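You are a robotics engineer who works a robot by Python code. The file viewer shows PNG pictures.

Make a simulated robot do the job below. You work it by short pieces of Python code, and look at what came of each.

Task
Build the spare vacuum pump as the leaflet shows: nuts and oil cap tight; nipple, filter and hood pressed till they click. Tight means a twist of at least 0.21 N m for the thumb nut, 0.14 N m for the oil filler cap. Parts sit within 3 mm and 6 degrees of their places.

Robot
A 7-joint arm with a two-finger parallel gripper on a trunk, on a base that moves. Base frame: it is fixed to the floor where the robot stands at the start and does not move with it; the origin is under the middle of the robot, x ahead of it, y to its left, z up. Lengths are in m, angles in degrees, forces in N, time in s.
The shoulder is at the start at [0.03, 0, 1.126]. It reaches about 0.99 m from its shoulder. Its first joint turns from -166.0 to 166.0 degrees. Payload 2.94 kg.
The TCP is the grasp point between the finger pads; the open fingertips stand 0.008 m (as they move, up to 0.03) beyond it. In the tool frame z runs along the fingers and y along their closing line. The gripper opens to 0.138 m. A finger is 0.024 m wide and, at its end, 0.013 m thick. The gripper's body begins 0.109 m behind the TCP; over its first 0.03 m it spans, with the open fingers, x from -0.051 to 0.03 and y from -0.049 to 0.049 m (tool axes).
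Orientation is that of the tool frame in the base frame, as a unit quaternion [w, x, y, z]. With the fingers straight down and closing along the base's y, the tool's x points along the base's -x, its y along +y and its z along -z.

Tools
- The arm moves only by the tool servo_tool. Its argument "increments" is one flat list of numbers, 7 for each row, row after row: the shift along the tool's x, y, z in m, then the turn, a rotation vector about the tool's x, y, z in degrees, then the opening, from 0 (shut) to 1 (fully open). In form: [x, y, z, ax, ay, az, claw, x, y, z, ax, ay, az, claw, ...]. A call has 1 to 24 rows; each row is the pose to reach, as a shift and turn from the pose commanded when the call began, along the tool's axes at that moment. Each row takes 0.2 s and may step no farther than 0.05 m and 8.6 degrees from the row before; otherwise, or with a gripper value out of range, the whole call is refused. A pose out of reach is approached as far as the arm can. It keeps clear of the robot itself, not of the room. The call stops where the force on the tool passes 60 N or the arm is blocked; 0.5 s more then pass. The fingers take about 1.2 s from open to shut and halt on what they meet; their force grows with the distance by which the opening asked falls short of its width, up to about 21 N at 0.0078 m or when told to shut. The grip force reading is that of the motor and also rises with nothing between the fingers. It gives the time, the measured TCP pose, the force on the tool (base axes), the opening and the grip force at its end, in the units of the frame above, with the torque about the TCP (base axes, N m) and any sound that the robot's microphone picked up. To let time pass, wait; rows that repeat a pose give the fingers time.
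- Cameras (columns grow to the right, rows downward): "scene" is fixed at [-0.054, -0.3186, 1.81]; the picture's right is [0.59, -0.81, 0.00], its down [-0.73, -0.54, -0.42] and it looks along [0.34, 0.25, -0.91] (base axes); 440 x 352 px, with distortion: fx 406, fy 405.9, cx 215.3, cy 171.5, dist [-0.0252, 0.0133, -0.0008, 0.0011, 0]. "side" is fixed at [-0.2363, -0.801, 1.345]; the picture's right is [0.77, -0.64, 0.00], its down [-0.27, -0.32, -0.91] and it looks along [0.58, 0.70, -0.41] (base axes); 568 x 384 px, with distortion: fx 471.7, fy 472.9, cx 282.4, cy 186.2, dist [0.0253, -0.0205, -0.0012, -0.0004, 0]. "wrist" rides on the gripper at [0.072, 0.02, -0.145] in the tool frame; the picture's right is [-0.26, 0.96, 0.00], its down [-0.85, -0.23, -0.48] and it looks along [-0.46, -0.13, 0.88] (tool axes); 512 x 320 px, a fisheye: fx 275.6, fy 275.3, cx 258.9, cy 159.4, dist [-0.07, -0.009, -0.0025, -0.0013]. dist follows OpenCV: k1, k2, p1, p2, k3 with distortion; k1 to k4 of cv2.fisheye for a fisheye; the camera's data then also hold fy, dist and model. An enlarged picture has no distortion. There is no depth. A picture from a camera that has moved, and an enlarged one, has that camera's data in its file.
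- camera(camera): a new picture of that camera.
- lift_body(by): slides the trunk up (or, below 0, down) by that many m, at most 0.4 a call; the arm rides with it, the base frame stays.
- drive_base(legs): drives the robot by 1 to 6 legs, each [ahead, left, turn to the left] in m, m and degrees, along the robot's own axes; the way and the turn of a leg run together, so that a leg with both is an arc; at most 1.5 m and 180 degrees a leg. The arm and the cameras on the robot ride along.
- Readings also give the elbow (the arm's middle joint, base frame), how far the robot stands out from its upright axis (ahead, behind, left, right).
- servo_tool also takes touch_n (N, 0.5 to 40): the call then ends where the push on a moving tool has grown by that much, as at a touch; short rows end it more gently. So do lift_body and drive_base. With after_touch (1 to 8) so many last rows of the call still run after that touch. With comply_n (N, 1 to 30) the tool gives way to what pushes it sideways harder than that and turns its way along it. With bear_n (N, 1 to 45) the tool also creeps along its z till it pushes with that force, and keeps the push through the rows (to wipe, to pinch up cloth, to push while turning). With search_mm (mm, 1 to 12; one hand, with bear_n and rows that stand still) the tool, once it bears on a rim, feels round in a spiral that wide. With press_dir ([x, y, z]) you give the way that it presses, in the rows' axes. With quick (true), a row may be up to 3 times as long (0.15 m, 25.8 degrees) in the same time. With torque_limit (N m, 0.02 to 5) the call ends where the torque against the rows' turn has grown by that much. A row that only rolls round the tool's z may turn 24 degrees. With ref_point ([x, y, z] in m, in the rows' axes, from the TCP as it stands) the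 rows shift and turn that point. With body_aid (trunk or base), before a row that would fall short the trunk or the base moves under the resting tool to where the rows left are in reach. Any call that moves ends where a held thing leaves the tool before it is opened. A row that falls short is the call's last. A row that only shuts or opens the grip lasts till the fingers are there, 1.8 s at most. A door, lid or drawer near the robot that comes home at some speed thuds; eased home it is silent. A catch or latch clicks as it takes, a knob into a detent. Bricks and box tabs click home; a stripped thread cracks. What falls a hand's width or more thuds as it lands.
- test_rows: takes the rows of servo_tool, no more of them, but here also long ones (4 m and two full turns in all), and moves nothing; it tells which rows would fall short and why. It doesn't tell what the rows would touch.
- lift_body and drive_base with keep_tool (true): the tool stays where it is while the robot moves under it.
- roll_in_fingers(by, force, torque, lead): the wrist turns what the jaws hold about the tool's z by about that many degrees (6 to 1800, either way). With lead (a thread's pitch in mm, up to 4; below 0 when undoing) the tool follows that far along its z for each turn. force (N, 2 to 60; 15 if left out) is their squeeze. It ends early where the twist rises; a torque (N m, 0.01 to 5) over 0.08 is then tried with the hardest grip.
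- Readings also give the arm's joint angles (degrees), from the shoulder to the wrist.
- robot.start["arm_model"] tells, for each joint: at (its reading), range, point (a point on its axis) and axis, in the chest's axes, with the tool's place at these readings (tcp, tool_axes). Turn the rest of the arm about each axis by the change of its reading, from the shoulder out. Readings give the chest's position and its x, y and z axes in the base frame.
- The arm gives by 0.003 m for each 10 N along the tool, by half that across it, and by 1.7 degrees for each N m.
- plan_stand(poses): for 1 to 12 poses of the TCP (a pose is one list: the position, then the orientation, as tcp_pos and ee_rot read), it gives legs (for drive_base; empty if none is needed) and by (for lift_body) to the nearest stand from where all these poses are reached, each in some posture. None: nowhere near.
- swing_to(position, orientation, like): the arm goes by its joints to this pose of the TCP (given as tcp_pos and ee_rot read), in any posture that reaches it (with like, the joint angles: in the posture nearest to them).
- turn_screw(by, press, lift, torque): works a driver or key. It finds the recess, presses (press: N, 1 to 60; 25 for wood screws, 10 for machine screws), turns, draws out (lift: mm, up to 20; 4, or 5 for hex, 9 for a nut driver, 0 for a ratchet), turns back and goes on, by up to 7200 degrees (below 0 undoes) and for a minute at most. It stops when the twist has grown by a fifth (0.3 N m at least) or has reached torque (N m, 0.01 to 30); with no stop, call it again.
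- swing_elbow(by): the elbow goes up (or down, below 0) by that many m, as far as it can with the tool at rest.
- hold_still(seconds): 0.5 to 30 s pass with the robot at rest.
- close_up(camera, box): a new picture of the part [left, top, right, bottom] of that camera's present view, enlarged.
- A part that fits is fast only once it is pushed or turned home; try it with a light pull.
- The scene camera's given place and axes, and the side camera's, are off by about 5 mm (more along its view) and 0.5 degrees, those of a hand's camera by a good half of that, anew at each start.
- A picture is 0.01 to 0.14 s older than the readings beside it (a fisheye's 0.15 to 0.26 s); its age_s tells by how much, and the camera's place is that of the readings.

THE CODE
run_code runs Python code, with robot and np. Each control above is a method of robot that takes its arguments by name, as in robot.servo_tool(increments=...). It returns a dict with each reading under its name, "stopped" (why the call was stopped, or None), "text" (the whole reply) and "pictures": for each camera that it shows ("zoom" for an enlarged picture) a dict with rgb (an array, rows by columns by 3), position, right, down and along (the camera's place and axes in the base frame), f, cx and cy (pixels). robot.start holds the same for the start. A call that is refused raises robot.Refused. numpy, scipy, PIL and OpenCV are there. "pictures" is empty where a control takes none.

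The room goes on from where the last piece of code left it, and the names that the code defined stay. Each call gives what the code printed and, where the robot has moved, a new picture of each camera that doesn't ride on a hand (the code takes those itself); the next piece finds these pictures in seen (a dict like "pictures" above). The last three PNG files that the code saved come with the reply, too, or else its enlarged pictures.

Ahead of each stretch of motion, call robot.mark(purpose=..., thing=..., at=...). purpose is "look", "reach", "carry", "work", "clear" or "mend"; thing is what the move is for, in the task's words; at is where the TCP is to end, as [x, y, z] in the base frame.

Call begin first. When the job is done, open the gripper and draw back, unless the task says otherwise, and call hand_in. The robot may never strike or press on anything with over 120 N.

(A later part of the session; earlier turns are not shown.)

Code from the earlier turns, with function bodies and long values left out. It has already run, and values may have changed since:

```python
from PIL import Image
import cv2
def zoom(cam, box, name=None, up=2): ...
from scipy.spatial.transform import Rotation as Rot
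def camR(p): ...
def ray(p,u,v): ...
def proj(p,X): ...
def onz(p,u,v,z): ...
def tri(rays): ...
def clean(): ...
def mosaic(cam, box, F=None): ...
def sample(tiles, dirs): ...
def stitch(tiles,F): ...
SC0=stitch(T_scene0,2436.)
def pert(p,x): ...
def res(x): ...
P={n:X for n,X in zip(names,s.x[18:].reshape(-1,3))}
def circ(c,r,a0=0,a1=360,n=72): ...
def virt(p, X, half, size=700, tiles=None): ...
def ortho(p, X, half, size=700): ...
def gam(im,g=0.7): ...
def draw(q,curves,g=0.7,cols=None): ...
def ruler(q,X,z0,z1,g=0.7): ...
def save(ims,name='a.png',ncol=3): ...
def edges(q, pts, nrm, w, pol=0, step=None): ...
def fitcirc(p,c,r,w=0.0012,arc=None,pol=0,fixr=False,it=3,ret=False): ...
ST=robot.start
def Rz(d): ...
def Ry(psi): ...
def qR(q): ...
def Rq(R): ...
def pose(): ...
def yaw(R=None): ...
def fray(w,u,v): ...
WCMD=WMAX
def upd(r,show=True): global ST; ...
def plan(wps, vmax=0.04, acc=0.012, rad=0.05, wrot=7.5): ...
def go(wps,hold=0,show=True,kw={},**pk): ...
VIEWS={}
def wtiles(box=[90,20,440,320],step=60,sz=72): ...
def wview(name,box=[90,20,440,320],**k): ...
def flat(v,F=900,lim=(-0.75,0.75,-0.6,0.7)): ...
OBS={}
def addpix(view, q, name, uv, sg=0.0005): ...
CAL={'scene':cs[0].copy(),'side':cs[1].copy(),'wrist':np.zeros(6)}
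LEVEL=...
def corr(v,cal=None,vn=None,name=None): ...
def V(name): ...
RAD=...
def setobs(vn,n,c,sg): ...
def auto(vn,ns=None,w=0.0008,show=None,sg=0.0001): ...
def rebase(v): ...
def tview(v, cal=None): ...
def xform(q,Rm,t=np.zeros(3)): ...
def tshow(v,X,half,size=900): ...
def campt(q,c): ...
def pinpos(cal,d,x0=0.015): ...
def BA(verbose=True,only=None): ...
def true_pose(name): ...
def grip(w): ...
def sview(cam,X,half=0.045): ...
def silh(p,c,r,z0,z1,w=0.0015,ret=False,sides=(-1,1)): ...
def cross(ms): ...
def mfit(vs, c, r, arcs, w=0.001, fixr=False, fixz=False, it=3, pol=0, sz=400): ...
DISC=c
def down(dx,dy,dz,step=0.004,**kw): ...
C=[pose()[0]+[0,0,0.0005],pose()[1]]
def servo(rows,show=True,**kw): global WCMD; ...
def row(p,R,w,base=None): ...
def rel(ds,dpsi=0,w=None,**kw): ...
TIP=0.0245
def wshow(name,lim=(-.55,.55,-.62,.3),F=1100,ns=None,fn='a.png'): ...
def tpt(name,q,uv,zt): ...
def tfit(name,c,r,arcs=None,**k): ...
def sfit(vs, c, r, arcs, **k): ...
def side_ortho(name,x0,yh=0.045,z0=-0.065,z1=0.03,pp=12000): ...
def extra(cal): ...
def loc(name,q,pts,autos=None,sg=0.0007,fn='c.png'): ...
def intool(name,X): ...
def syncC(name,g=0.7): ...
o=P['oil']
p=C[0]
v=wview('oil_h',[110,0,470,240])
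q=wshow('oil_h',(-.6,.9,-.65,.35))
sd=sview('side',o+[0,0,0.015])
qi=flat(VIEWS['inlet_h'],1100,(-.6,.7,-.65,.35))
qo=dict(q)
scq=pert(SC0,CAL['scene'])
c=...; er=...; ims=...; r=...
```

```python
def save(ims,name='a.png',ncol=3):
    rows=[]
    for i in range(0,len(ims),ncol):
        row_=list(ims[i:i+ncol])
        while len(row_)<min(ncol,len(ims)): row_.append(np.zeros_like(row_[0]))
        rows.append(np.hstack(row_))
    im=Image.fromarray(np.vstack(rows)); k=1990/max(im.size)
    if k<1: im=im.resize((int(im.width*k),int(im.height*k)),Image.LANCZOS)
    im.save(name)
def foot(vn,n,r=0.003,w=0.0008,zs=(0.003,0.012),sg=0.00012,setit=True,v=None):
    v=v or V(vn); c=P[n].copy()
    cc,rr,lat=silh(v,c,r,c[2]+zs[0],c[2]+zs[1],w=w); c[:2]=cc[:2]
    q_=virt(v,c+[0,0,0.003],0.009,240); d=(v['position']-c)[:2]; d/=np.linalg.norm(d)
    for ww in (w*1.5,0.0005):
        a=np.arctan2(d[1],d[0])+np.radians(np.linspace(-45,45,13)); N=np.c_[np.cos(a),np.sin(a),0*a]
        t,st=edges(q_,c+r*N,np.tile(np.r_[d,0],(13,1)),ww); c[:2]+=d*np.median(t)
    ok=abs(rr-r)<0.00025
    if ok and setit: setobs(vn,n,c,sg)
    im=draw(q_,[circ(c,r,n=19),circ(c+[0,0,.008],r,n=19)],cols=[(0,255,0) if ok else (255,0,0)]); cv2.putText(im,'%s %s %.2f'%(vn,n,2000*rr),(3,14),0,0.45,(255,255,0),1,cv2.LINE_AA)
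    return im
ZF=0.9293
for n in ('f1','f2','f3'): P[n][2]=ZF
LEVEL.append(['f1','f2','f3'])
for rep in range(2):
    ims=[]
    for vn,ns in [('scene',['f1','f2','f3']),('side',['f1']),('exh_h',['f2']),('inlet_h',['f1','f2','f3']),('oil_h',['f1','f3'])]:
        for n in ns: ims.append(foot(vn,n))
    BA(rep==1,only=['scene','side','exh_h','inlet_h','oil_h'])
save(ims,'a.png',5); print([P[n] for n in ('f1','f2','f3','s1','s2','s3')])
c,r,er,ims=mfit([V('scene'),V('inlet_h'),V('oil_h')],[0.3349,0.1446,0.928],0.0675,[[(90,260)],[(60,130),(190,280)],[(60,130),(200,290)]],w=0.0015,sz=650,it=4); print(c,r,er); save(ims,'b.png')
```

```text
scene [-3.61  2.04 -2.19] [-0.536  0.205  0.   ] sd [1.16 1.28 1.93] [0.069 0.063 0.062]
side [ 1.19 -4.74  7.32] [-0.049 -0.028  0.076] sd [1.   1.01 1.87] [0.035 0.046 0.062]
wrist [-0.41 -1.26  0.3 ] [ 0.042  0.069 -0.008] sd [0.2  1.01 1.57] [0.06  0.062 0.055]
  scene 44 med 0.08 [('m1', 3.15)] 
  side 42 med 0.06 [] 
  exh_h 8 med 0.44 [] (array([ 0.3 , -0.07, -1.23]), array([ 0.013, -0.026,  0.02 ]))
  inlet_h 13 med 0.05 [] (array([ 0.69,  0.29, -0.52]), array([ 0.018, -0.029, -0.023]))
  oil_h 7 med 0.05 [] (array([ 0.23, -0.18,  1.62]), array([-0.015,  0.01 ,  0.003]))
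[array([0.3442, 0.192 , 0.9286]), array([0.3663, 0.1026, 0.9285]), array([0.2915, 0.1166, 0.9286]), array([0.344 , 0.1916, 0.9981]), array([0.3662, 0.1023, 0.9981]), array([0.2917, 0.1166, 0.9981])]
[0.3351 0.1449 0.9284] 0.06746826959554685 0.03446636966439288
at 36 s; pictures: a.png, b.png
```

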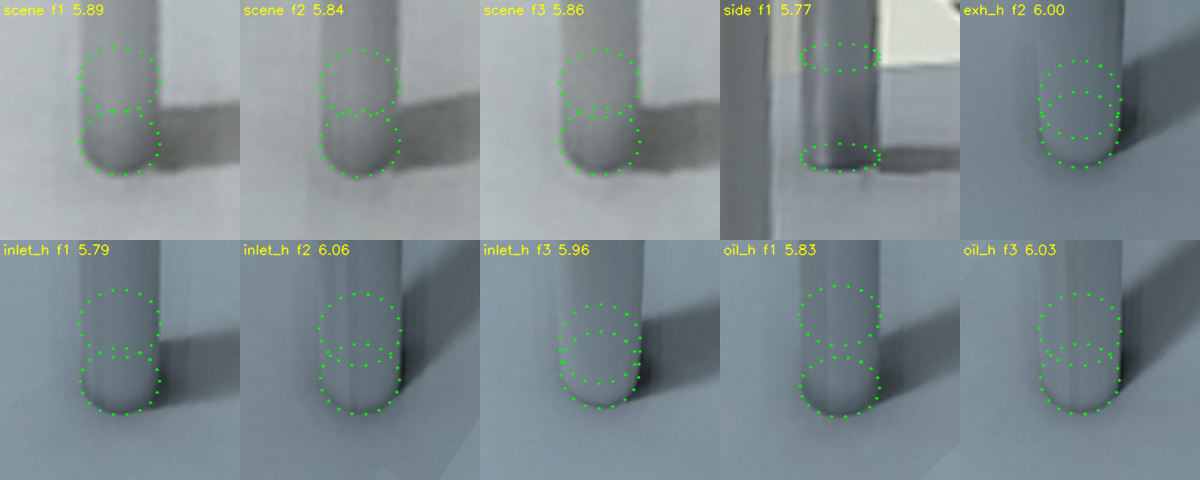

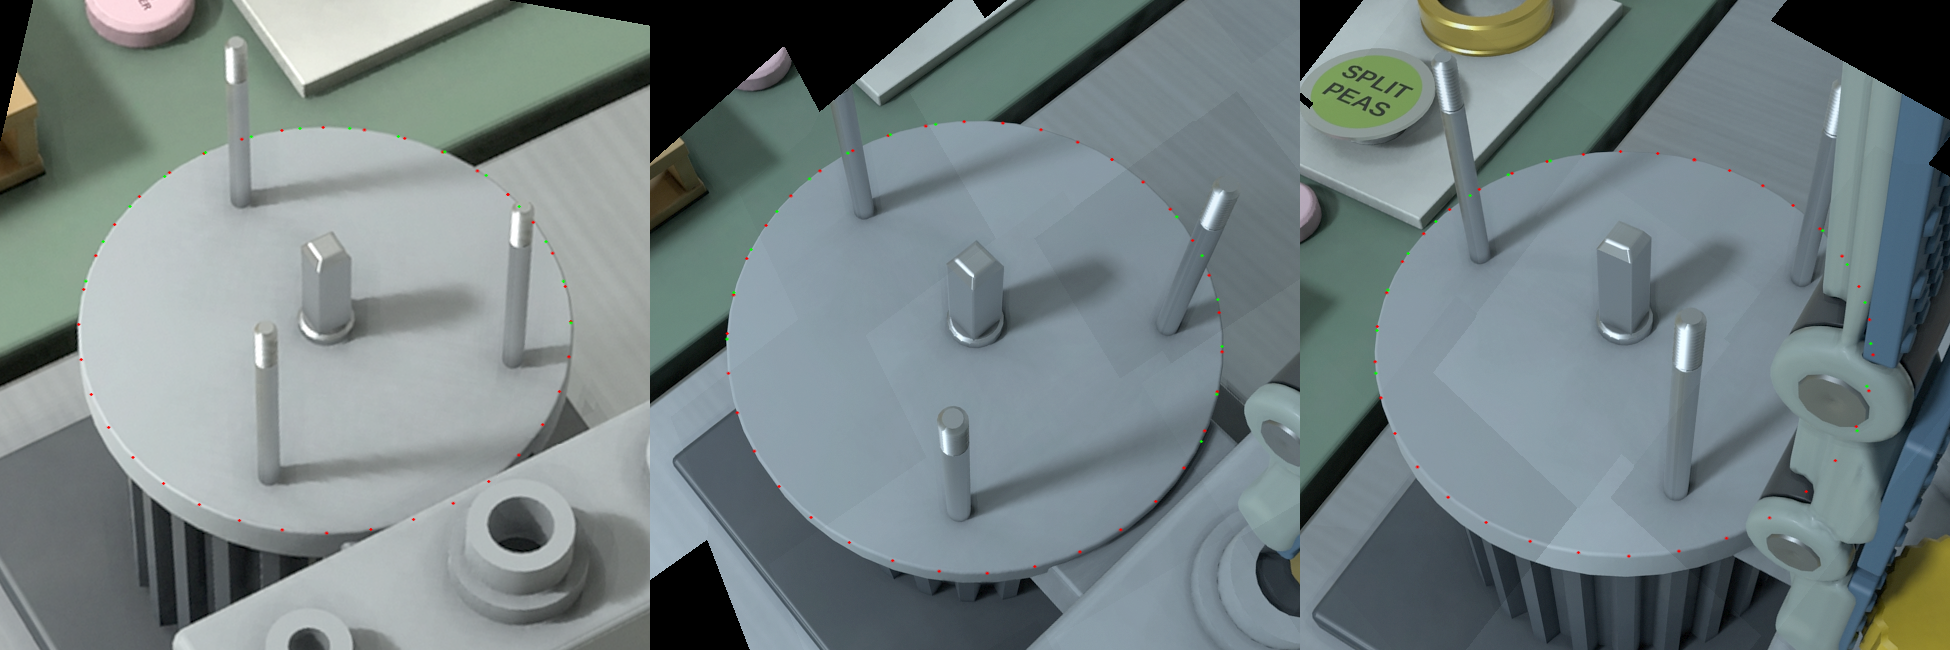

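```python
for k in list(OBS):
    if k[1] in ('m1',): del OBS[k]
p,R=true_pose('oil_h'); print('true',p,yaw(R),np.degrees(R[:2,2]),'true-C',np.round(1000*(p-C[0]),2),np.round(np.degrees(Rot.from_matrix(R@C[1].T).as_rotvec()),2))
sd=dict(V('side'),tiles=sd['tiles'])
c0=p+R@[0.0004,0,0.007]
c,r,er,ims=mfit([V('oil_h'),sd],c0,0.01395,[None,[(-170,-60)]],w=0.0008,fixr=True); print(c,r,er,1000*intool('oil_h',c))
c2,r2,er,i2=mfit([V('oil_h')],[P['oil'][0],P['oil'][1],0.9435],0.011,[[(-60,60)]],w=0.001,fixz=True,fixr=True); print(c2,r2,er,P['oil'])
save(ims+i2,'a.png')
```

```text
true [0.2547 0.0594 0.9966] -10.552289240359464 [-0.0523 -0.4709] true-C [-0.84  0.87  0.32] [-0.33  0.04 -0.04]
[0.2545 0.0599 0.9894] 0.01395 0.13432002345232832 [0.2962 0.5219 7.2591]
[0.2561 0.0581 0.9435] 0.011 0.07695690375019158 [0.2561 0.0581 0.9554]
at 36 s; pictures: a.png
```

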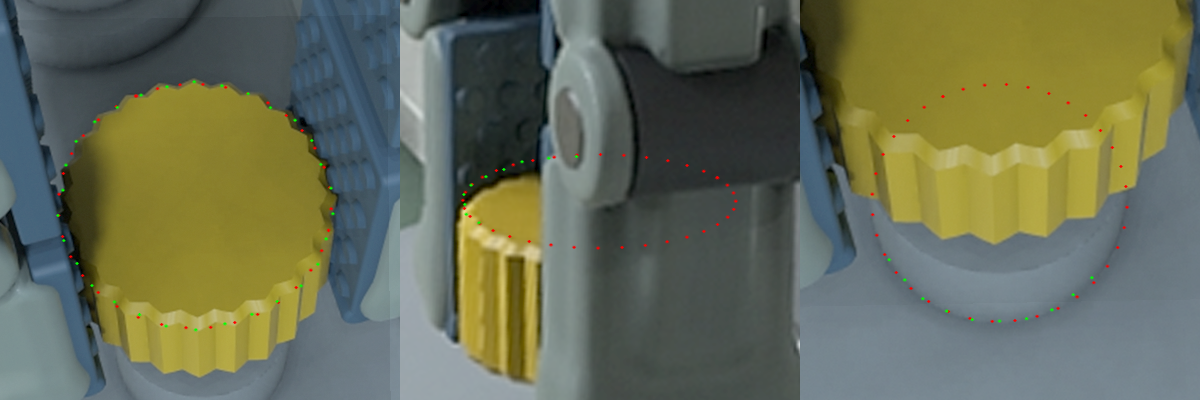

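```python
def cmpnow(name,X,half=0.012):
    v=VIEWS[name]; vv=V(name); raw=v['raw']; c=(np.array(X)-vv['position'])@camR(vv)
    K=np.array([[raw['f'],0,raw['cx']],[0,raw['fy'],raw['cy']],[0,0,1]])
    u=cv2.fisheye.distortPoints(np.array([[[c[0]/c[2],c[1]/c[2]]]]),K,np.array(raw['dist']))[0,0]
    z=robot.close_up(camera='wrist',box=[int(u[0]-35),int(u[1]-35),int(u[0]+35),int(u[1]+35)])['pictures']['zoom']
    a=virt(vv,X,half,300)['rgb']; b=virt(dict(vv,tiles=[z]),X,half,300)['rgb']
    sh,_=cv2.phaseCorrelate(cv2.GaussianBlur(a.mean(2),(0,0),1.5),cv2.GaussianBlur(b.mean(2),(0,0),1.5),cv2.createHanningWindow((300,300),cv2.CV_64F))
    return np.round(np.array(sh)*2*half/300*1000,2),z['age_s'],np.hstack([a,b])
X=P['fsh']+[0,0,0.02]
s1=cmpnow('oil_h',X,0.02); print(s1[:2])
upd(robot.hold_still(seconds=0.5))
s2=cmpnow('oil_h',X,0.02); print(s2[:2])
sd2=sview('side',o+[0,0,0.015])
save([s1[2],s2[2]],'a.png',2); save([gam(virt(x,c,0.02,500)['rgb']) for x in (sd,sd2)],'b.png',2)
```

```text
(array([-0.  , -0.02]), 0.247)
t=36.2 [0.2545 0.0594 0.9953] yaw -10.55 tilt [-0.04 -0.46] w 0.0277 gf 20.5 F [-0.1, 0.0, -0.7] M [0.02, 0.0, 0.04] j7 20.3 | None ['mean force: [-0.12, 0.28, -0.02]']
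(array([-0.42, -1.71]), 0.223)
at 36 s; pictures: scene, side, a.png, b.png
```

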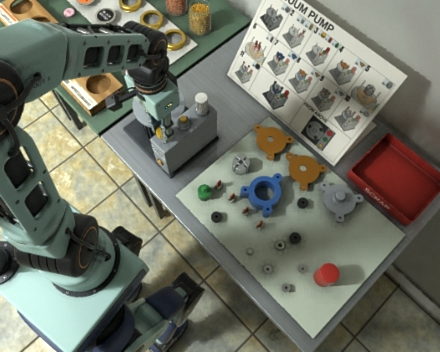

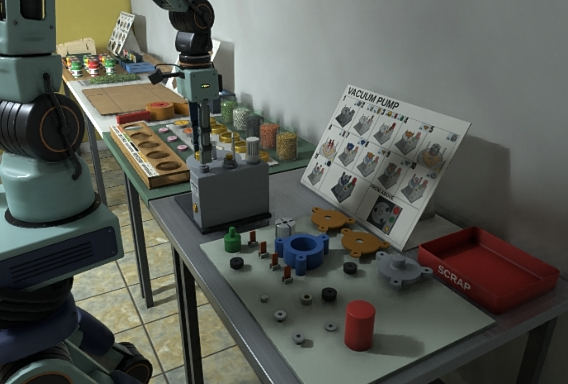

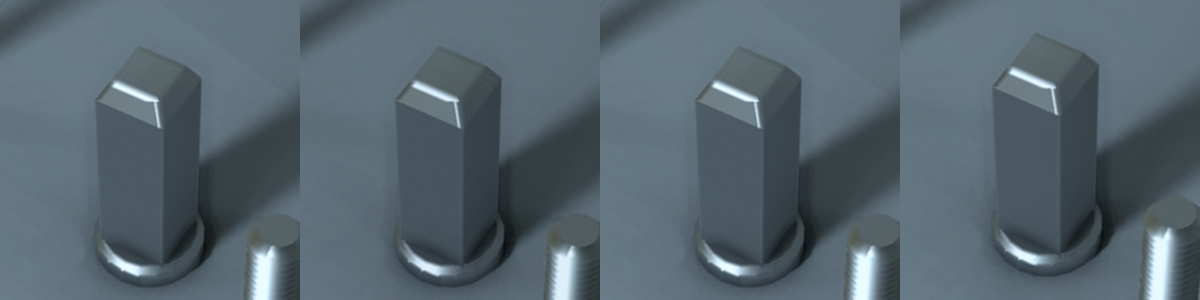

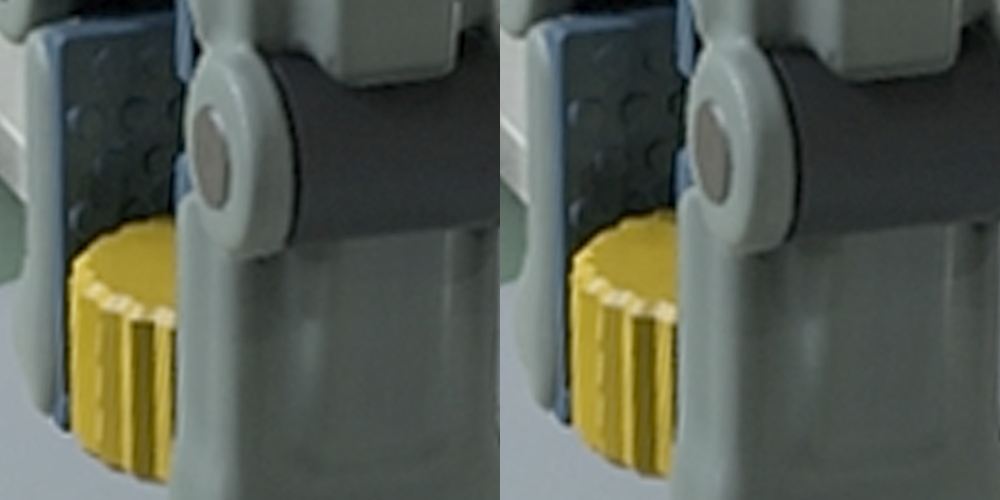

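```python
def coarse(name,ref,pts,half=0.012):
    # match patches around landmarks with an earlier, located view
    a,b=V(ref),V(name); n_=0
    for n in pts:
        A=ortho(a,P[n],half,200).astype(np.float32); B=ortho(b,P[n],half*1.5,300).astype(np.float32)
        if (A.sum(2)==0).mean()>0.1 or (B.sum(2)==0).mean()>0.3: continue
        m=cv2.matchTemplate(B,A,cv2.TM_CCOEFF_NORMED); _,sc_,_,l=cv2.minMaxLoc(m)
        if sc_>0.6:
            du,dv=(l[0]-50)*half/100,(l[1]-50)*half/100; setobs(name,n,P[n]+[-dv,-du,0],0.0005); n_+=1
    return n_
v=wview('oil_h2',[110,40,470,240]); rebase(v)
print(coarse('oil_h2','oil_h',['f1','f3','rg1','rg2','nut1']))
BA(False); ims=auto('oil_h2',['rg1','rg2'])+[foot('oil_h2',n) for n in ('f1','f3')]; BA(only=['oil_h2'])
def rep(name):
    p,R=true_pose(name); print('true',p,'yaw %.2f'%yaw(R),'tilt',np.round(np.degrees(R[:2,2]),2),'true-C',np.round(1000*(p-C[0]),2),np.round(np.degrees(Rot.from_matrix(R@C[1].T).as_rotvec()),2)); return p,R
p,R=rep('oil_h2'); sd=dict(V('side'),tiles=sd2['tiles'])
c,r,er,i=mfit([V('oil_h2'),sd],p+R@[0.0004,0.0004,0.007],0.01395,[None,[(-170,-60)]],w=0.0008,fixr=True); print(c,r,er,1000*intool('oil_h2',c))
c2,r2,er,i2=mfit([V('oil_h2')],[P['oil'][0],P['oil'][1],0.9435],0.011,[[(-60,60)]],w=0.001,fixz=True,fixr=True); print(c2,r2,er,P['oil'])
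save(ims,'c.png',4); save(i+i2,'a.png')
```

```text
given-vs-tcp [ 0.04 -0.56  0.82] [0.068 0.115 0.259]
5
scene [-3.82  2.08 -1.97] [-0.537  0.195  0.001] sd [1.16 1.27 1.93] [0.068 0.063 0.06 ]
side [ 1.   -4.71  7.31] [-0.055 -0.047  0.076] sd [0.98 1.   1.87] [0.035 0.047 0.06 ]
wrist [-0.43 -1.39  0.28] [ 0.018  0.08  -0.002] sd [0.2  1.   1.57] [0.059 0.06  0.054]
  oil_h2 5 med 0.07 [] (array([-0.1 , -0.4 , -0.61]), array([ 0.035, -0.022,  0.022]))
true [0.2544 0.059  0.9947] yaw -10.53 tilt [-0.02 -0.42] true-C [-1.17  0.45 -1.61] [-0.28  0.01 -0.02]
[0.2538 0.0597 0.988 ] 0.01395 0.14426344151482726 [0.6971 0.6035 6.6423]
[0.2562 0.0584 0.9435] 0.011 0.06111583347072326 [0.2561 0.0582 0.9554]
at 36 s; pictures: c.png, a.png
```

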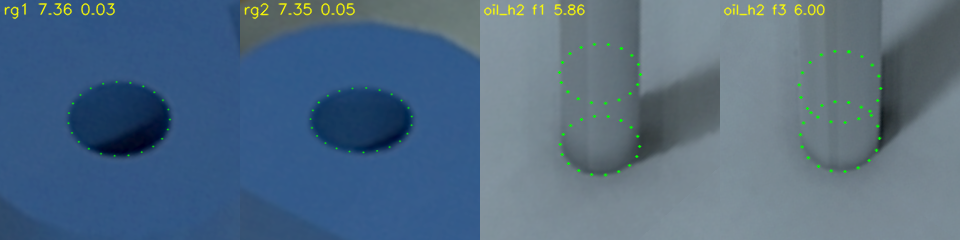

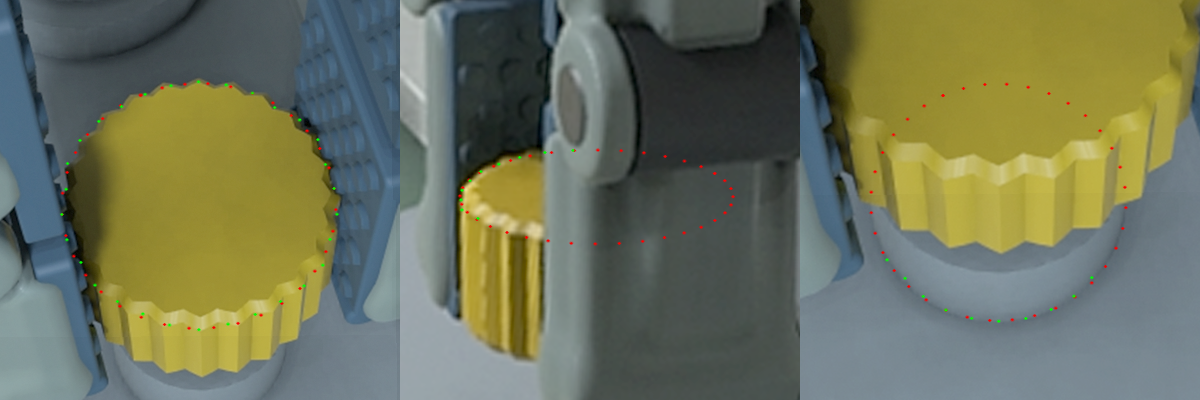

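```python
syncC('oil_h2',0.5)
def down(dx,dy,dz,step=0.004,drot=(0,0,0),hold=0,**kw):
    n=max(1,int(np.ceil(abs(dz)/step))); R2=Rot.from_rotvec(np.radians(drot)).as_matrix()@C[1]
    rows=[row(C[0]+[dx,dy,dz*(i+1)/n],R2,WCMD) for i in range(n)]
    return servo(rows+[rows[-1]]*hold,**kw)
robot.mark(purpose='carry',thing='oil filler cap',at=[0.2566,0.058,0.982])
r=down(0.0022,-0.0013,-0.017,step=0.003,drot=(0.3,0,0),touch_n=2.5)
sd=sview('side',o+[0,0,0.01]); Image.fromarray(ruler(virt(sd,o+[0,0,0.01],0.03,800),P['oil'],0.95,0.995)).save('b.png')
```

```text
t=37.9 [0.2571 0.0585 0.9841] yaw -10.44 tilt [-0.07  0.47] w 0.0277 gf 21.2 F [-0.2, -1.3, -0.7] M [-0.01, 0.01, 0.01] j7 18.2 | stopped in row 6: the force on the tool changed by as much as was asked; the commanded pose now lies on the row's line, as far along as the tool got ["joints allow a turn about the tool's z of: [150.0, -190.0]", "stopped in row 6: the force on the tool changed by as much as was asked; the commanded pose now lies on the row's line, as far along as the tool got"]
at 38 s; pictures: scene, side, b.png
```

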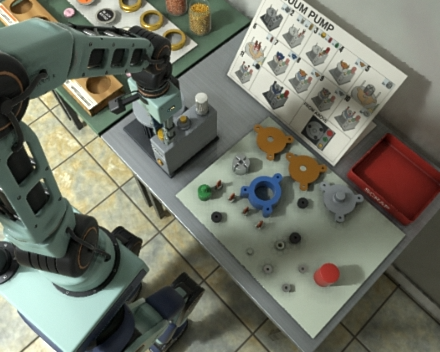

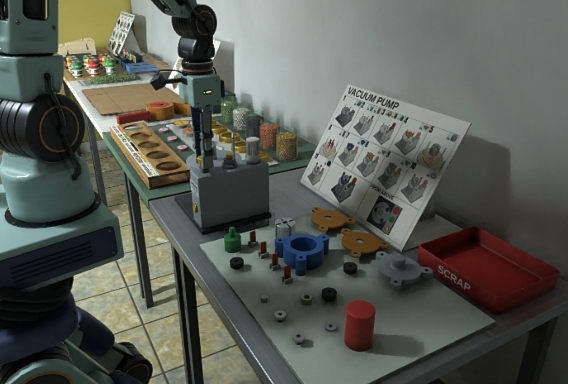

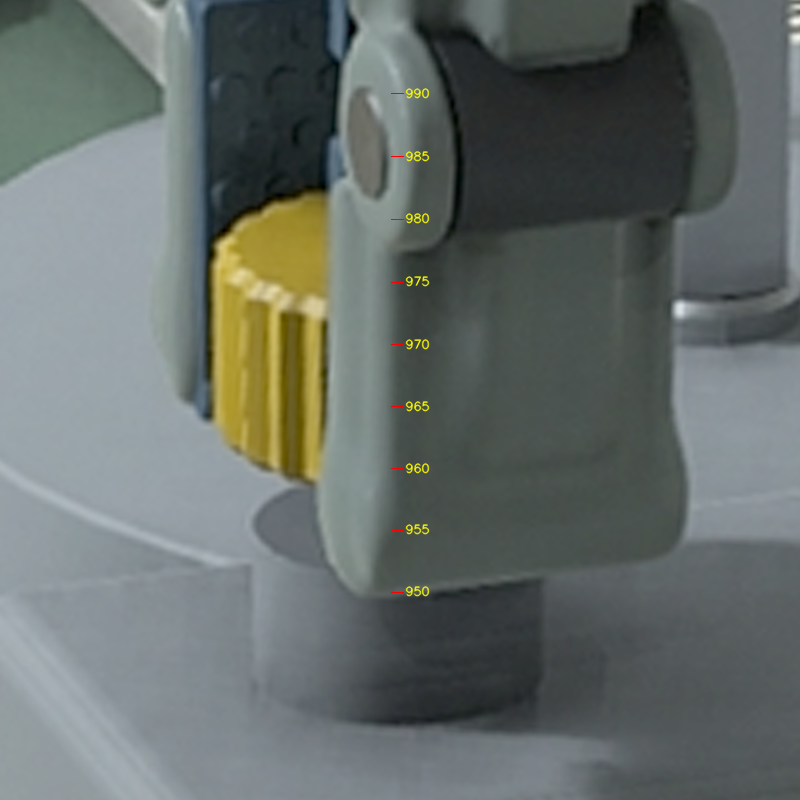

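```python
v=wview('oil_t',[110,40,470,240]); rebase(v)
print(coarse('oil_t','oil_h2',['f1','f3','rg1','rg2','nut1']))
BA(False); ims=auto('oil_t',['rg1','rg2'])+[foot('oil_t',n) for n in ('f1','f3')]; BA(only=['oil_t'])
p,R=rep('oil_t'); sd=dict(V('side'),tiles=sd['tiles'])
c,r,er,i=mfit([V('oil_t'),sd],p+R@[0.0005,0.0005,0.007],0.01395,[None,[(-170,-60)]],w=0.0008,fixr=True); print(c,r,er,1000*intool('oil_t',c),P['oil'])
sc=sview('scene',o+[0,0,0.01],0.03)
save(i+[gam(virt(sc,o+[0,0,0.008],0.025,400)['rgb'])],'a.png')
```

```text
given-vs-tcp [-0.07  1.01  2.05] [-0.137  0.005  0.026]
4
scene [-3.87  1.97 -1.77] [-0.529  0.198  0.005] sd [1.15 1.26 1.92] [0.068 0.063 0.059]
side [ 0.91 -4.81  7.38] [-0.051 -0.046  0.078] sd [0.97 0.99 1.87] [0.035 0.047 0.059]
wrist [-0.41 -1.47  0.23] [ 0.001  0.072 -0.003] sd [0.2  1.   1.57] [0.058 0.059 0.053]
  oil_t 4 med 0.06 [] (array([ 0.09, -0.46, -0.39]), array([-0.118, -0.067, -0.028]))
true [0.2572 0.058  0.9837] yaw -10.47 tilt [-0.    0.35] true-C [ 0.09 -0.46 -0.39] [-0.12 -0.07 -0.03]
[0.2566 0.0588 0.9771] 0.01395 0.13942427220626155 [0.7226 0.6101 6.6489] [0.2561 0.0583 0.9554]
at 38 s; pictures: a.png
```

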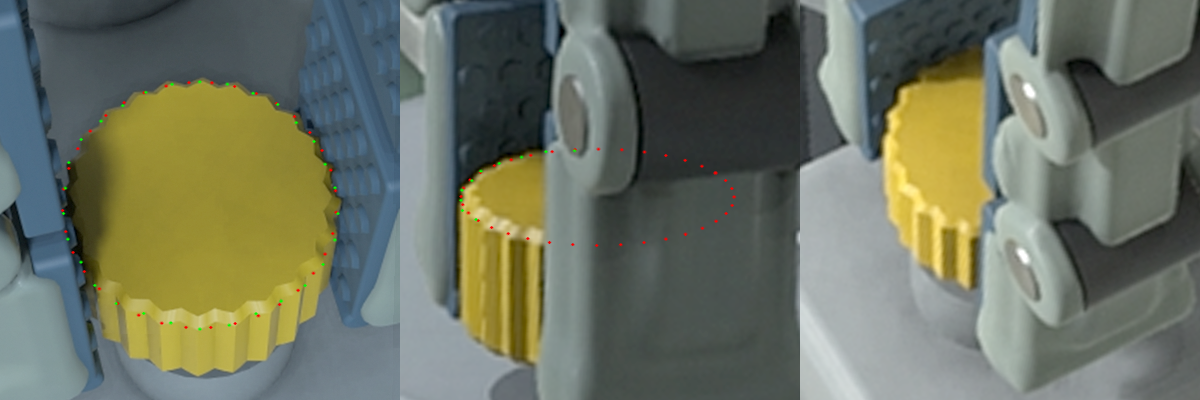

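```python
X=np.array([0.2388,-0.3043,0.817])
s_=sview('side',X,0.02); s2=sview('scene',X,0.02)
save([ruler(virt(s_,X,0.02,600),X,0.805,0.83),gam(virt(s2,X,0.02,600)['rgb']),ruler(virt(V('side'),X+[0,0,0.005],0.02,600),X,0.805,0.84)],'a.png')
```

```text
at 38 s; pictures: a.png
```

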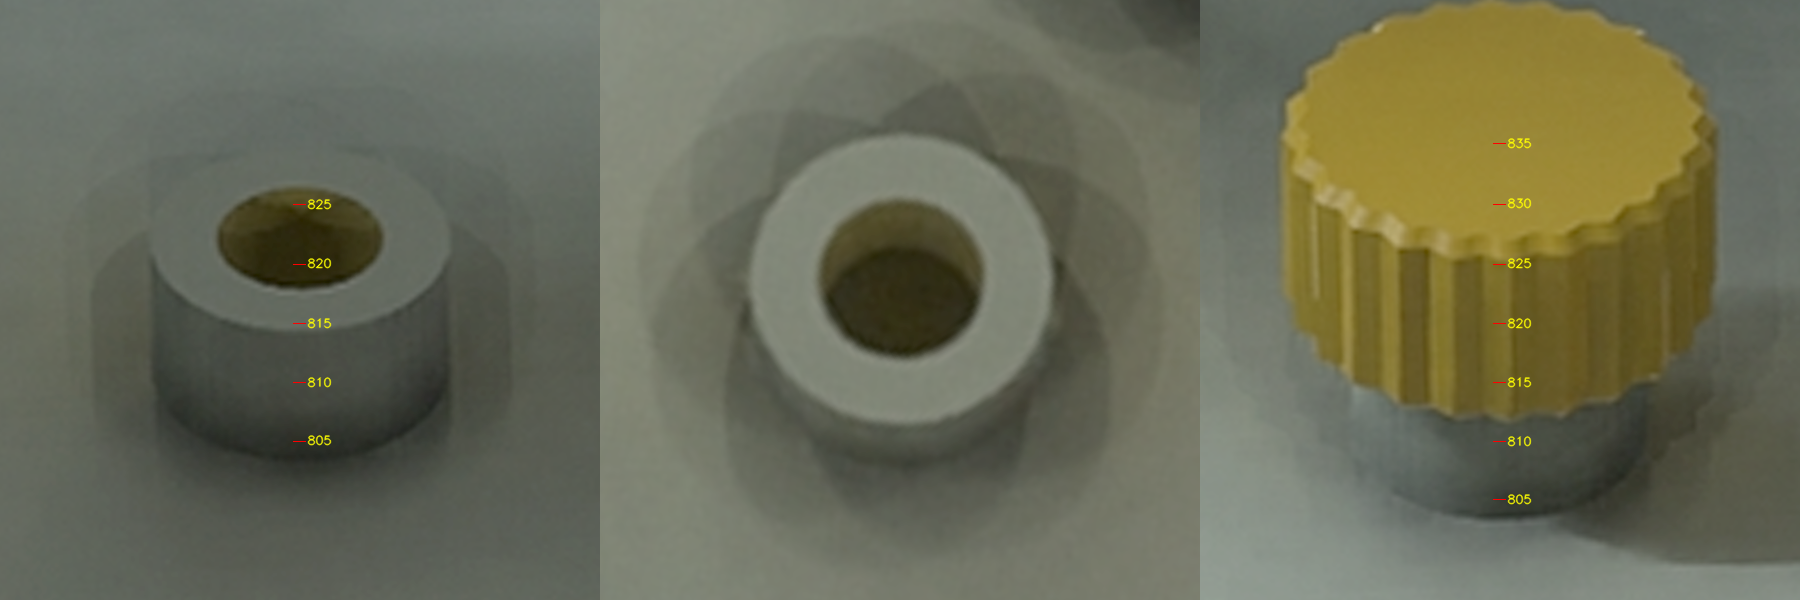

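```python
robot.mark(purpose='work',thing='oil filler cap',at=[0.2566,0.058,0.98])
r=rel([[-0.0005,-0.0005,0]]*5,bear_n=4)
```

```text
t=39.2 [0.2563 0.0584 0.9819] yaw -10.44 tilt [-0.07  0.47] w 0.0277 gf 20.7 F [-3.2, 1.0, 7.3] M [0.02, 0.07, 0.01] j7 17.9 | None ['mean force: [-2.6, 1.1, 1.64]', "joints allow a turn about the tool's z of: [160.0, -190.0]"]
at 39 s; pictures: scene, side
```

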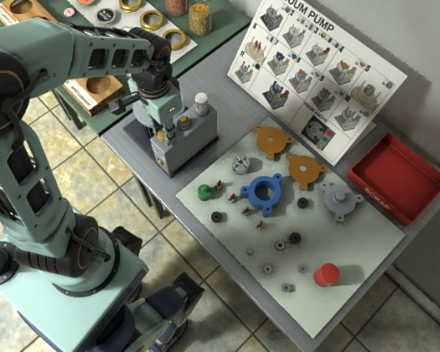

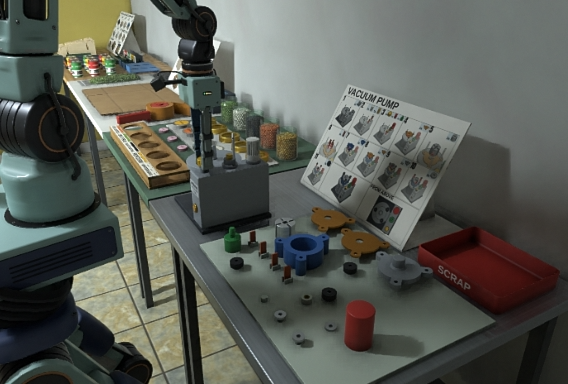

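```python
def capz(tag):
    s_=sview('side',o+[0,0,0.01],0.02); return ruler(virt(s_,o+[0,0,0.01],0.025,600),P['oil'],0.95,0.99)
im0=capz(0)
d=C[1].T@np.array([-0.0004,0.0001,0])
rows=[[d[0],d[1],0,0,0,a,0] for a in (8,24,44,66,88,110,130,144,150)]
r=servo(rows,bear_n=4,torque_limit=0.15)
print(r['text'])
save([im0,capz(1)],'a.png')
```

```text
t=41.5 [0.2558 0.0593 0.9817] yaw -160.30 tilt [-0.02  0.11] w 0.0277 gf 21.1 F [-5.0, 0.9, 3.4] M [0.01, 0.0, 0.03] j7 167.0 | None ["joints allow a turn about the tool's z of: [0.0, -340.0]"]
clock: 41.5
tcp_pos: [0.2558, 0.0593, 0.9817]
ee_rot: [-0.001, 0.985, 0.171, 0.0]
wrist_force: [-5.0, 0.9, 3.4]
moment: [0.01, 0.0, 0.03]
gripper_width: 0.0277
grip_force: 21.1
joint angles: [-32.5, 5.5, -23.4, 131.0, 3.3, 44.2, 167.0]
elbow: [-0.0102, 0.0254, 1.4802]
joints allow a turn about the tool's z of: [0.0, -340.0]
trunk travel left (down, up): [-0.346, 0.107]
robot x, y, heading: [-0.1032, 0.0012, -0.2]
stands out: [0.455, 0.283, 0.283, 0.283]
chest position: [-0.1032, -0.0011, 1.1269]
chest axes: [[1.0, 0.0, 0.0007], [0.0, 1.0, 0.0], [-0.0007, 0.0, 1.0]]
at 41 s; pictures: scene, side, a.png
```

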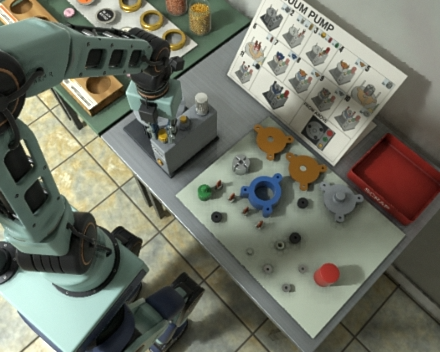

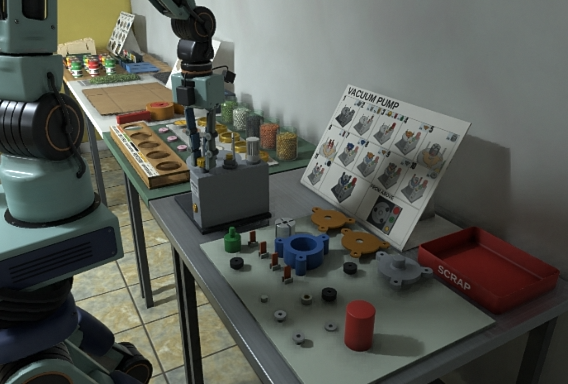

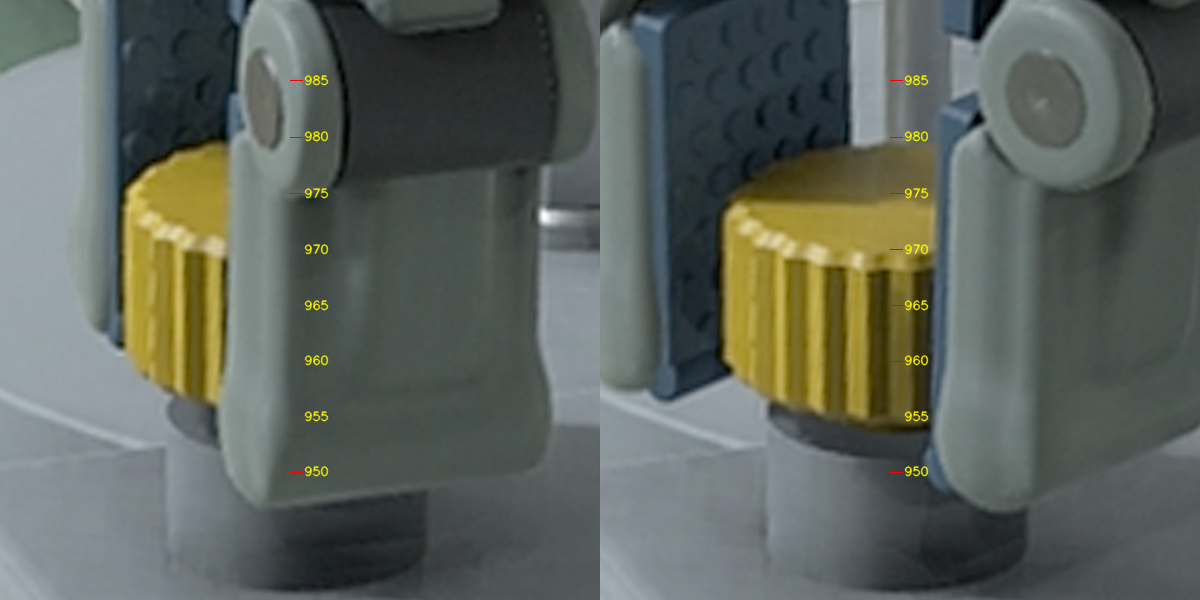

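```python
r=upd(robot.roll_in_fingers(by=1300,force=15,torque=0.2,lead=1.5))
print(r['text'])
save([im0,capz(1)],'a.png')
```

```text
t=109.2 [0.2558 0.0585 0.9767] yaw 46.77 tilt [-0.51  0.03] w 0.0415 gf 0.0 F [0.5, -1.0, 0.0] M [0.02, 0.01, 0.0] j7 -36.4 | the twist at the wrist rose to the torque asked for ['mean force: [-0.07, 0.0, 0.05]', 'fingers rolled: 909.0', 'strokes: 8', 'stopped: the twist at the wrist rose to the torque asked for']
clock: 109.2
tcp_pos: [0.2558, 0.0585, 0.9767]
ee_rot: [-0.004, -0.397, 0.918, 0.002]
wrist_force: [0.5, -1.0, 0.0]
mean force: [-0.07, 0.0, 0.05]
moment: [0.02, 0.01, 0.0]
gripper_width: 0.0415
grip_force: 0.0
joint angles: [-6.0, 6.0, 4.2, 130.9, -0.3, 43.6, -36.4]
elbow: [-0.0021, 0.0098, 1.4799]
trunk travel left (down, up): [-0.346, 0.107]
robot x, y, heading: [-0.1032, 0.0012, -0.2]
stands out: [0.415, 0.283, 0.283, 0.283]
chest position: [-0.1009, 0.001, 1.1263]
chest axes: [[1.0, 0.0, 0.0], [0.0, 1.0, 0.0], [0.0, 0.0, 1.0]]
fingers rolled: 909.0
strokes: 8
stopped: the twist at the wrist rose to the torque asked for
at 109 s; pictures: scene, side, a.png
```

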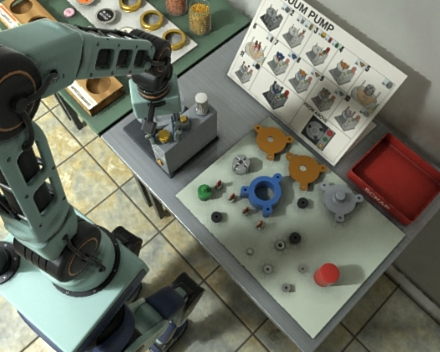

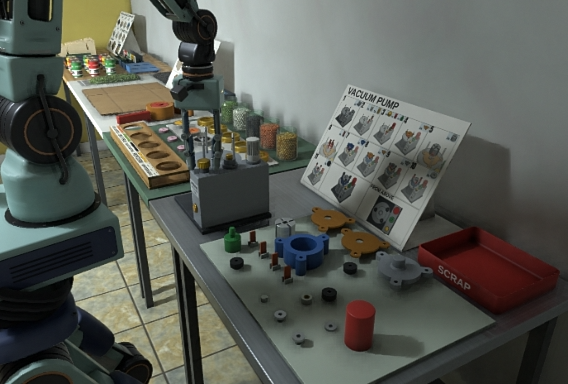

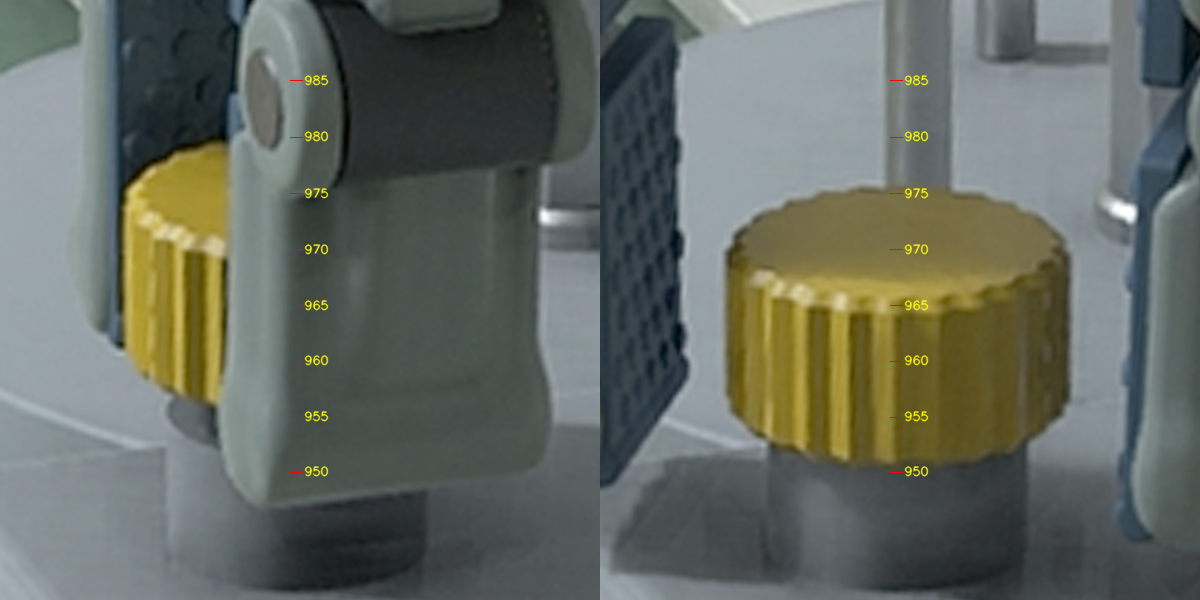

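```python
def resetC():
    global WCMD
    C[0],C[1]=pose(); WCMD=ST['gripper_width']
resetC()
c,r,er,i=mfit([V('scene'),V('side'),V('brass_g')],[P['hood'][0],P['hood'][1],0.8113],0.023,[[(-70,70)]]*3,w=0.0012,fixz=True); print(c,r,er,P['hood'])
b=np.array([c[0],c[1],P['hood'][2]]); zc=b[2]-0.022+TIP-0.001
robot.mark(purpose='reach',thing='hood',at=[b[0],b[1],zc])
p=C[0]
go([([p[0],p[1],1.035],46.77,0.0415),([0.25,-0.10,1.03],None,None),([b[0],b[1],0.96],-10.5,0.06),([b[0],b[1],zc],-10.5,0.06)],rad=0.035,hold=1)
v=wview('hood_g',[130,0,430,240]); rebase(v); q=wshow('hood_g',(-.5,.7,-.65,.35))
```

```text
[ 0.2353 -0.4311  0.8113] 0.022376378505830585 0.037196665618771656 [ 0.2356 -0.4309  0.8753]
t=113.4 [ 0.2348 -0.4304  0.8737] yaw -10.33 tilt [ 0.11 -0.01] w 0.0597 gf 0.1 F [-0.5, -0.3, -0.2] M [0.0, 0.01, 0.04] j7 -58.4 | None ["joints allow a turn about the tool's z of: [260.0, -170.0]"]
   meas-cmd [-0.46  0.71 -3.08] [-0.01 -0.11  0.17]
given-vs-tcp [ 1.57 -0.77  2.84] [0.083 0.153 0.158]
at 113 s; pictures: scene, side, a.png
```

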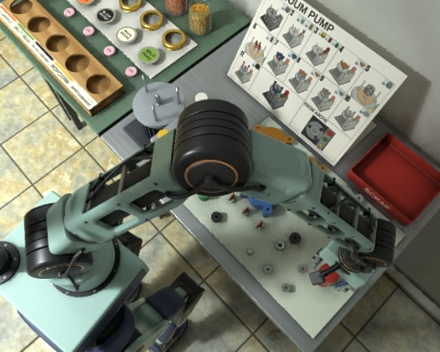

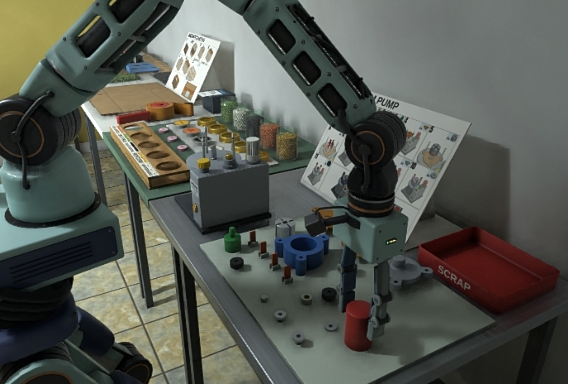

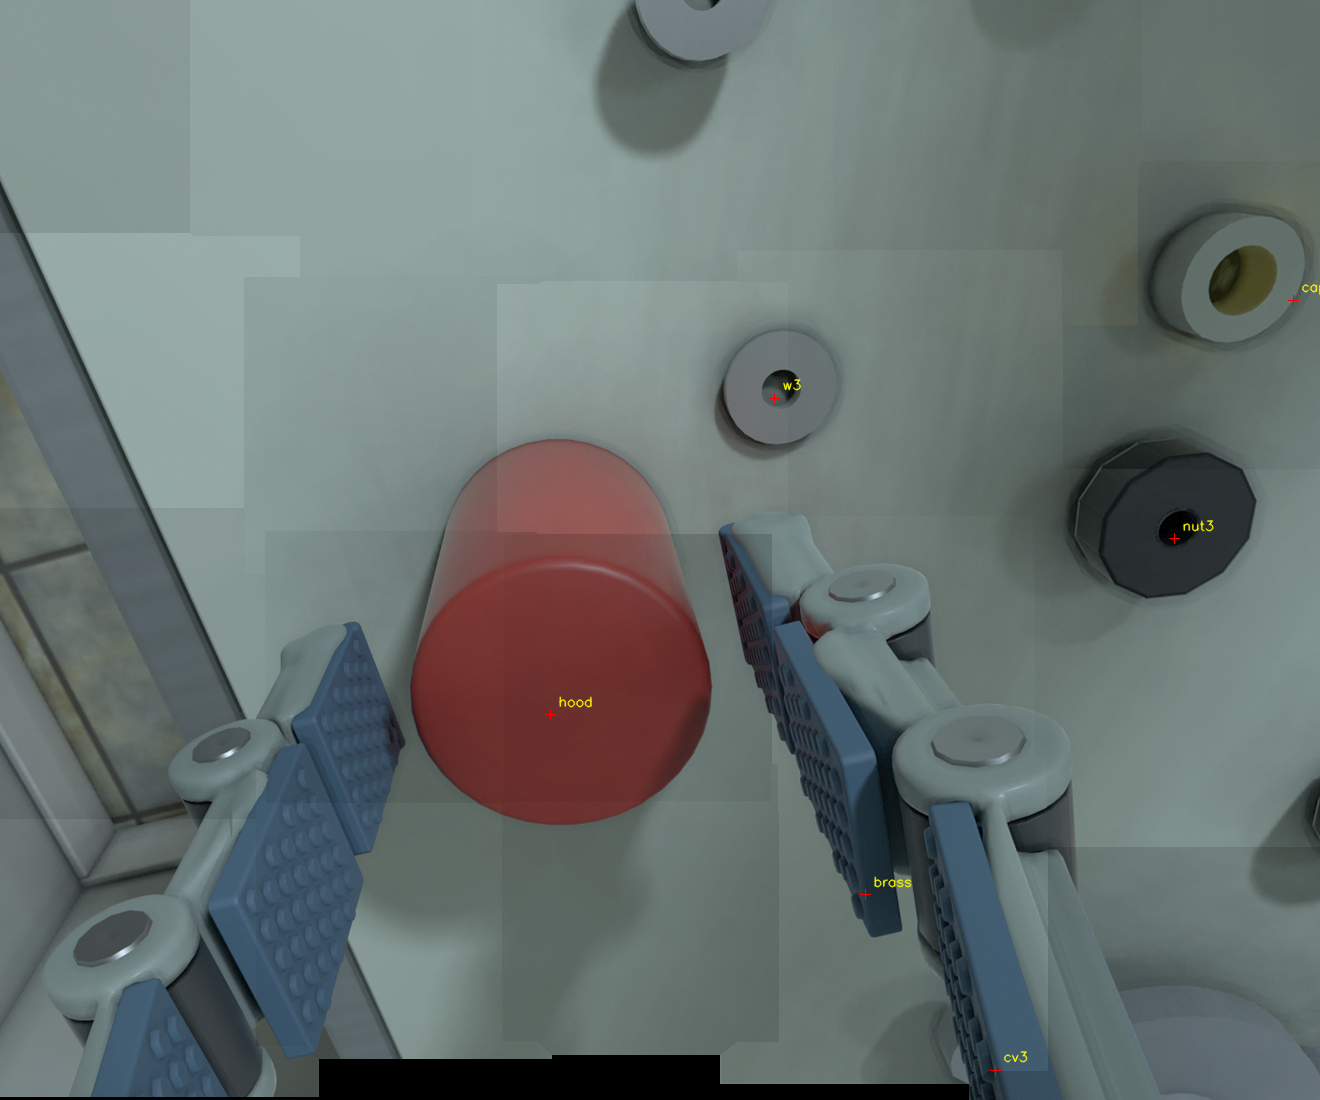

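```python
loc('hood_g',q,{'w3':(781,388),'nut3':(1179,527)},fn=None)
c,r,er,i=mfit([V('hood_g')],[b[0],b[1],0.8113],0.0224,[[(-70,70)]],w=0.0012,fixz=True,fixr=True); print(c,1000*intool('hood_g',c))
HL=intool('hood_g',c)[2]; syncC('hood_g')
grip(0)
e=np.r_[DISC[:2]+(P['oil'][:2]-[0.256,0.0571])*0.5,0.9995]; p=C[0]; zh=0.9995+HL+0.008; print(e,zh)
robot.mark(purpose='carry',thing='hood',at=[e[0],e[1],zh])
go([([p[0],p[1],0.99],-10.5,0),([e[0]-0.02,e[1]-0.08,zh+0.025],None,0),([e[0],e[1],zh+0.02],-10.5,0),([e[0],e[1],zh],-10.5,0)],rad=0.06,hold=2)
v=wview('hood_h',[110,0,470,240]); rebase(v); q=wshow('hood_h',(-.6,.9,-.65,.35))
sd=sview('side',e+[0,0,0.0]); Image.fromarray(ruler(virt(sd,e+[0,0,0.0],0.04,800),e,0.98,1.03)).save('b.png')
```

```text
scene [-3.93  1.64 -2.48] [-0.487  0.187 -0.003] sd [1.14 1.24 1.9 ] [0.067 0.062 0.054]
side [ 1.   -4.14  6.85] [-0.034 -0.051  0.064] sd [0.92 0.89 1.87] [0.034 0.046 0.054]
wrist [-0.47 -1.33  0.1 ] [0.018 0.092 0.015] sd [0.19 0.99 1.56] [0.058 0.056 0.051]
  hood_g 2 med 0.11 [] (array([ 0.35, -1.28,  1.61]), array([ 0.048, -0.038, -0.024]))
true [ 0.2351 -0.4317  0.8753] yaw -10.35 tilt [0.1519 0.0374] true-C [ 0.04 -0.82 -0.39] [ 0.04 -0.12  0.1 ]
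[ 0.2354 -0.4304  0.8113] [ 0.1425  1.2643 64.0131]
t=114.6 [ 0.235  -0.4304  0.8738] yaw -10.33 tilt [ 0.11 -0.01] w 0.0448 gf 21.0 F [0.7, 0.0, -0.8] M [0.03, -0.02, 0.0] j7 -58.4 | None ['mean force: [-0.08, -0.01, 0.25]', "joints allow a turn about the tool's z of: [260.0, -170.0]"]
[0.3756 0.035  0.9995] 1.071513140085108
t=118.9 [0.3777 0.0349 1.0708] yaw -10.78 tilt [-0.09  0.24] w 0.0448 gf 20.6 F [0.6, 0.4, -0.6] M [0.01, -0.03, 0.01] j7 12.8 | None ['mean force: [-0.09, -0.19, -0.8]', "joints allow a turn about the tool's z of: [210.0, -190.0]"]
   meas-cmd [ 2.1  -0.13 -0.71] [ 0.24  0.09 -0.28]
given-vs-tcp [-0.21 -0.37  0.76] [ 0.087 -0.013  0.04 ]
at 119 s; pictures: scene, side, a.png, b.png
```

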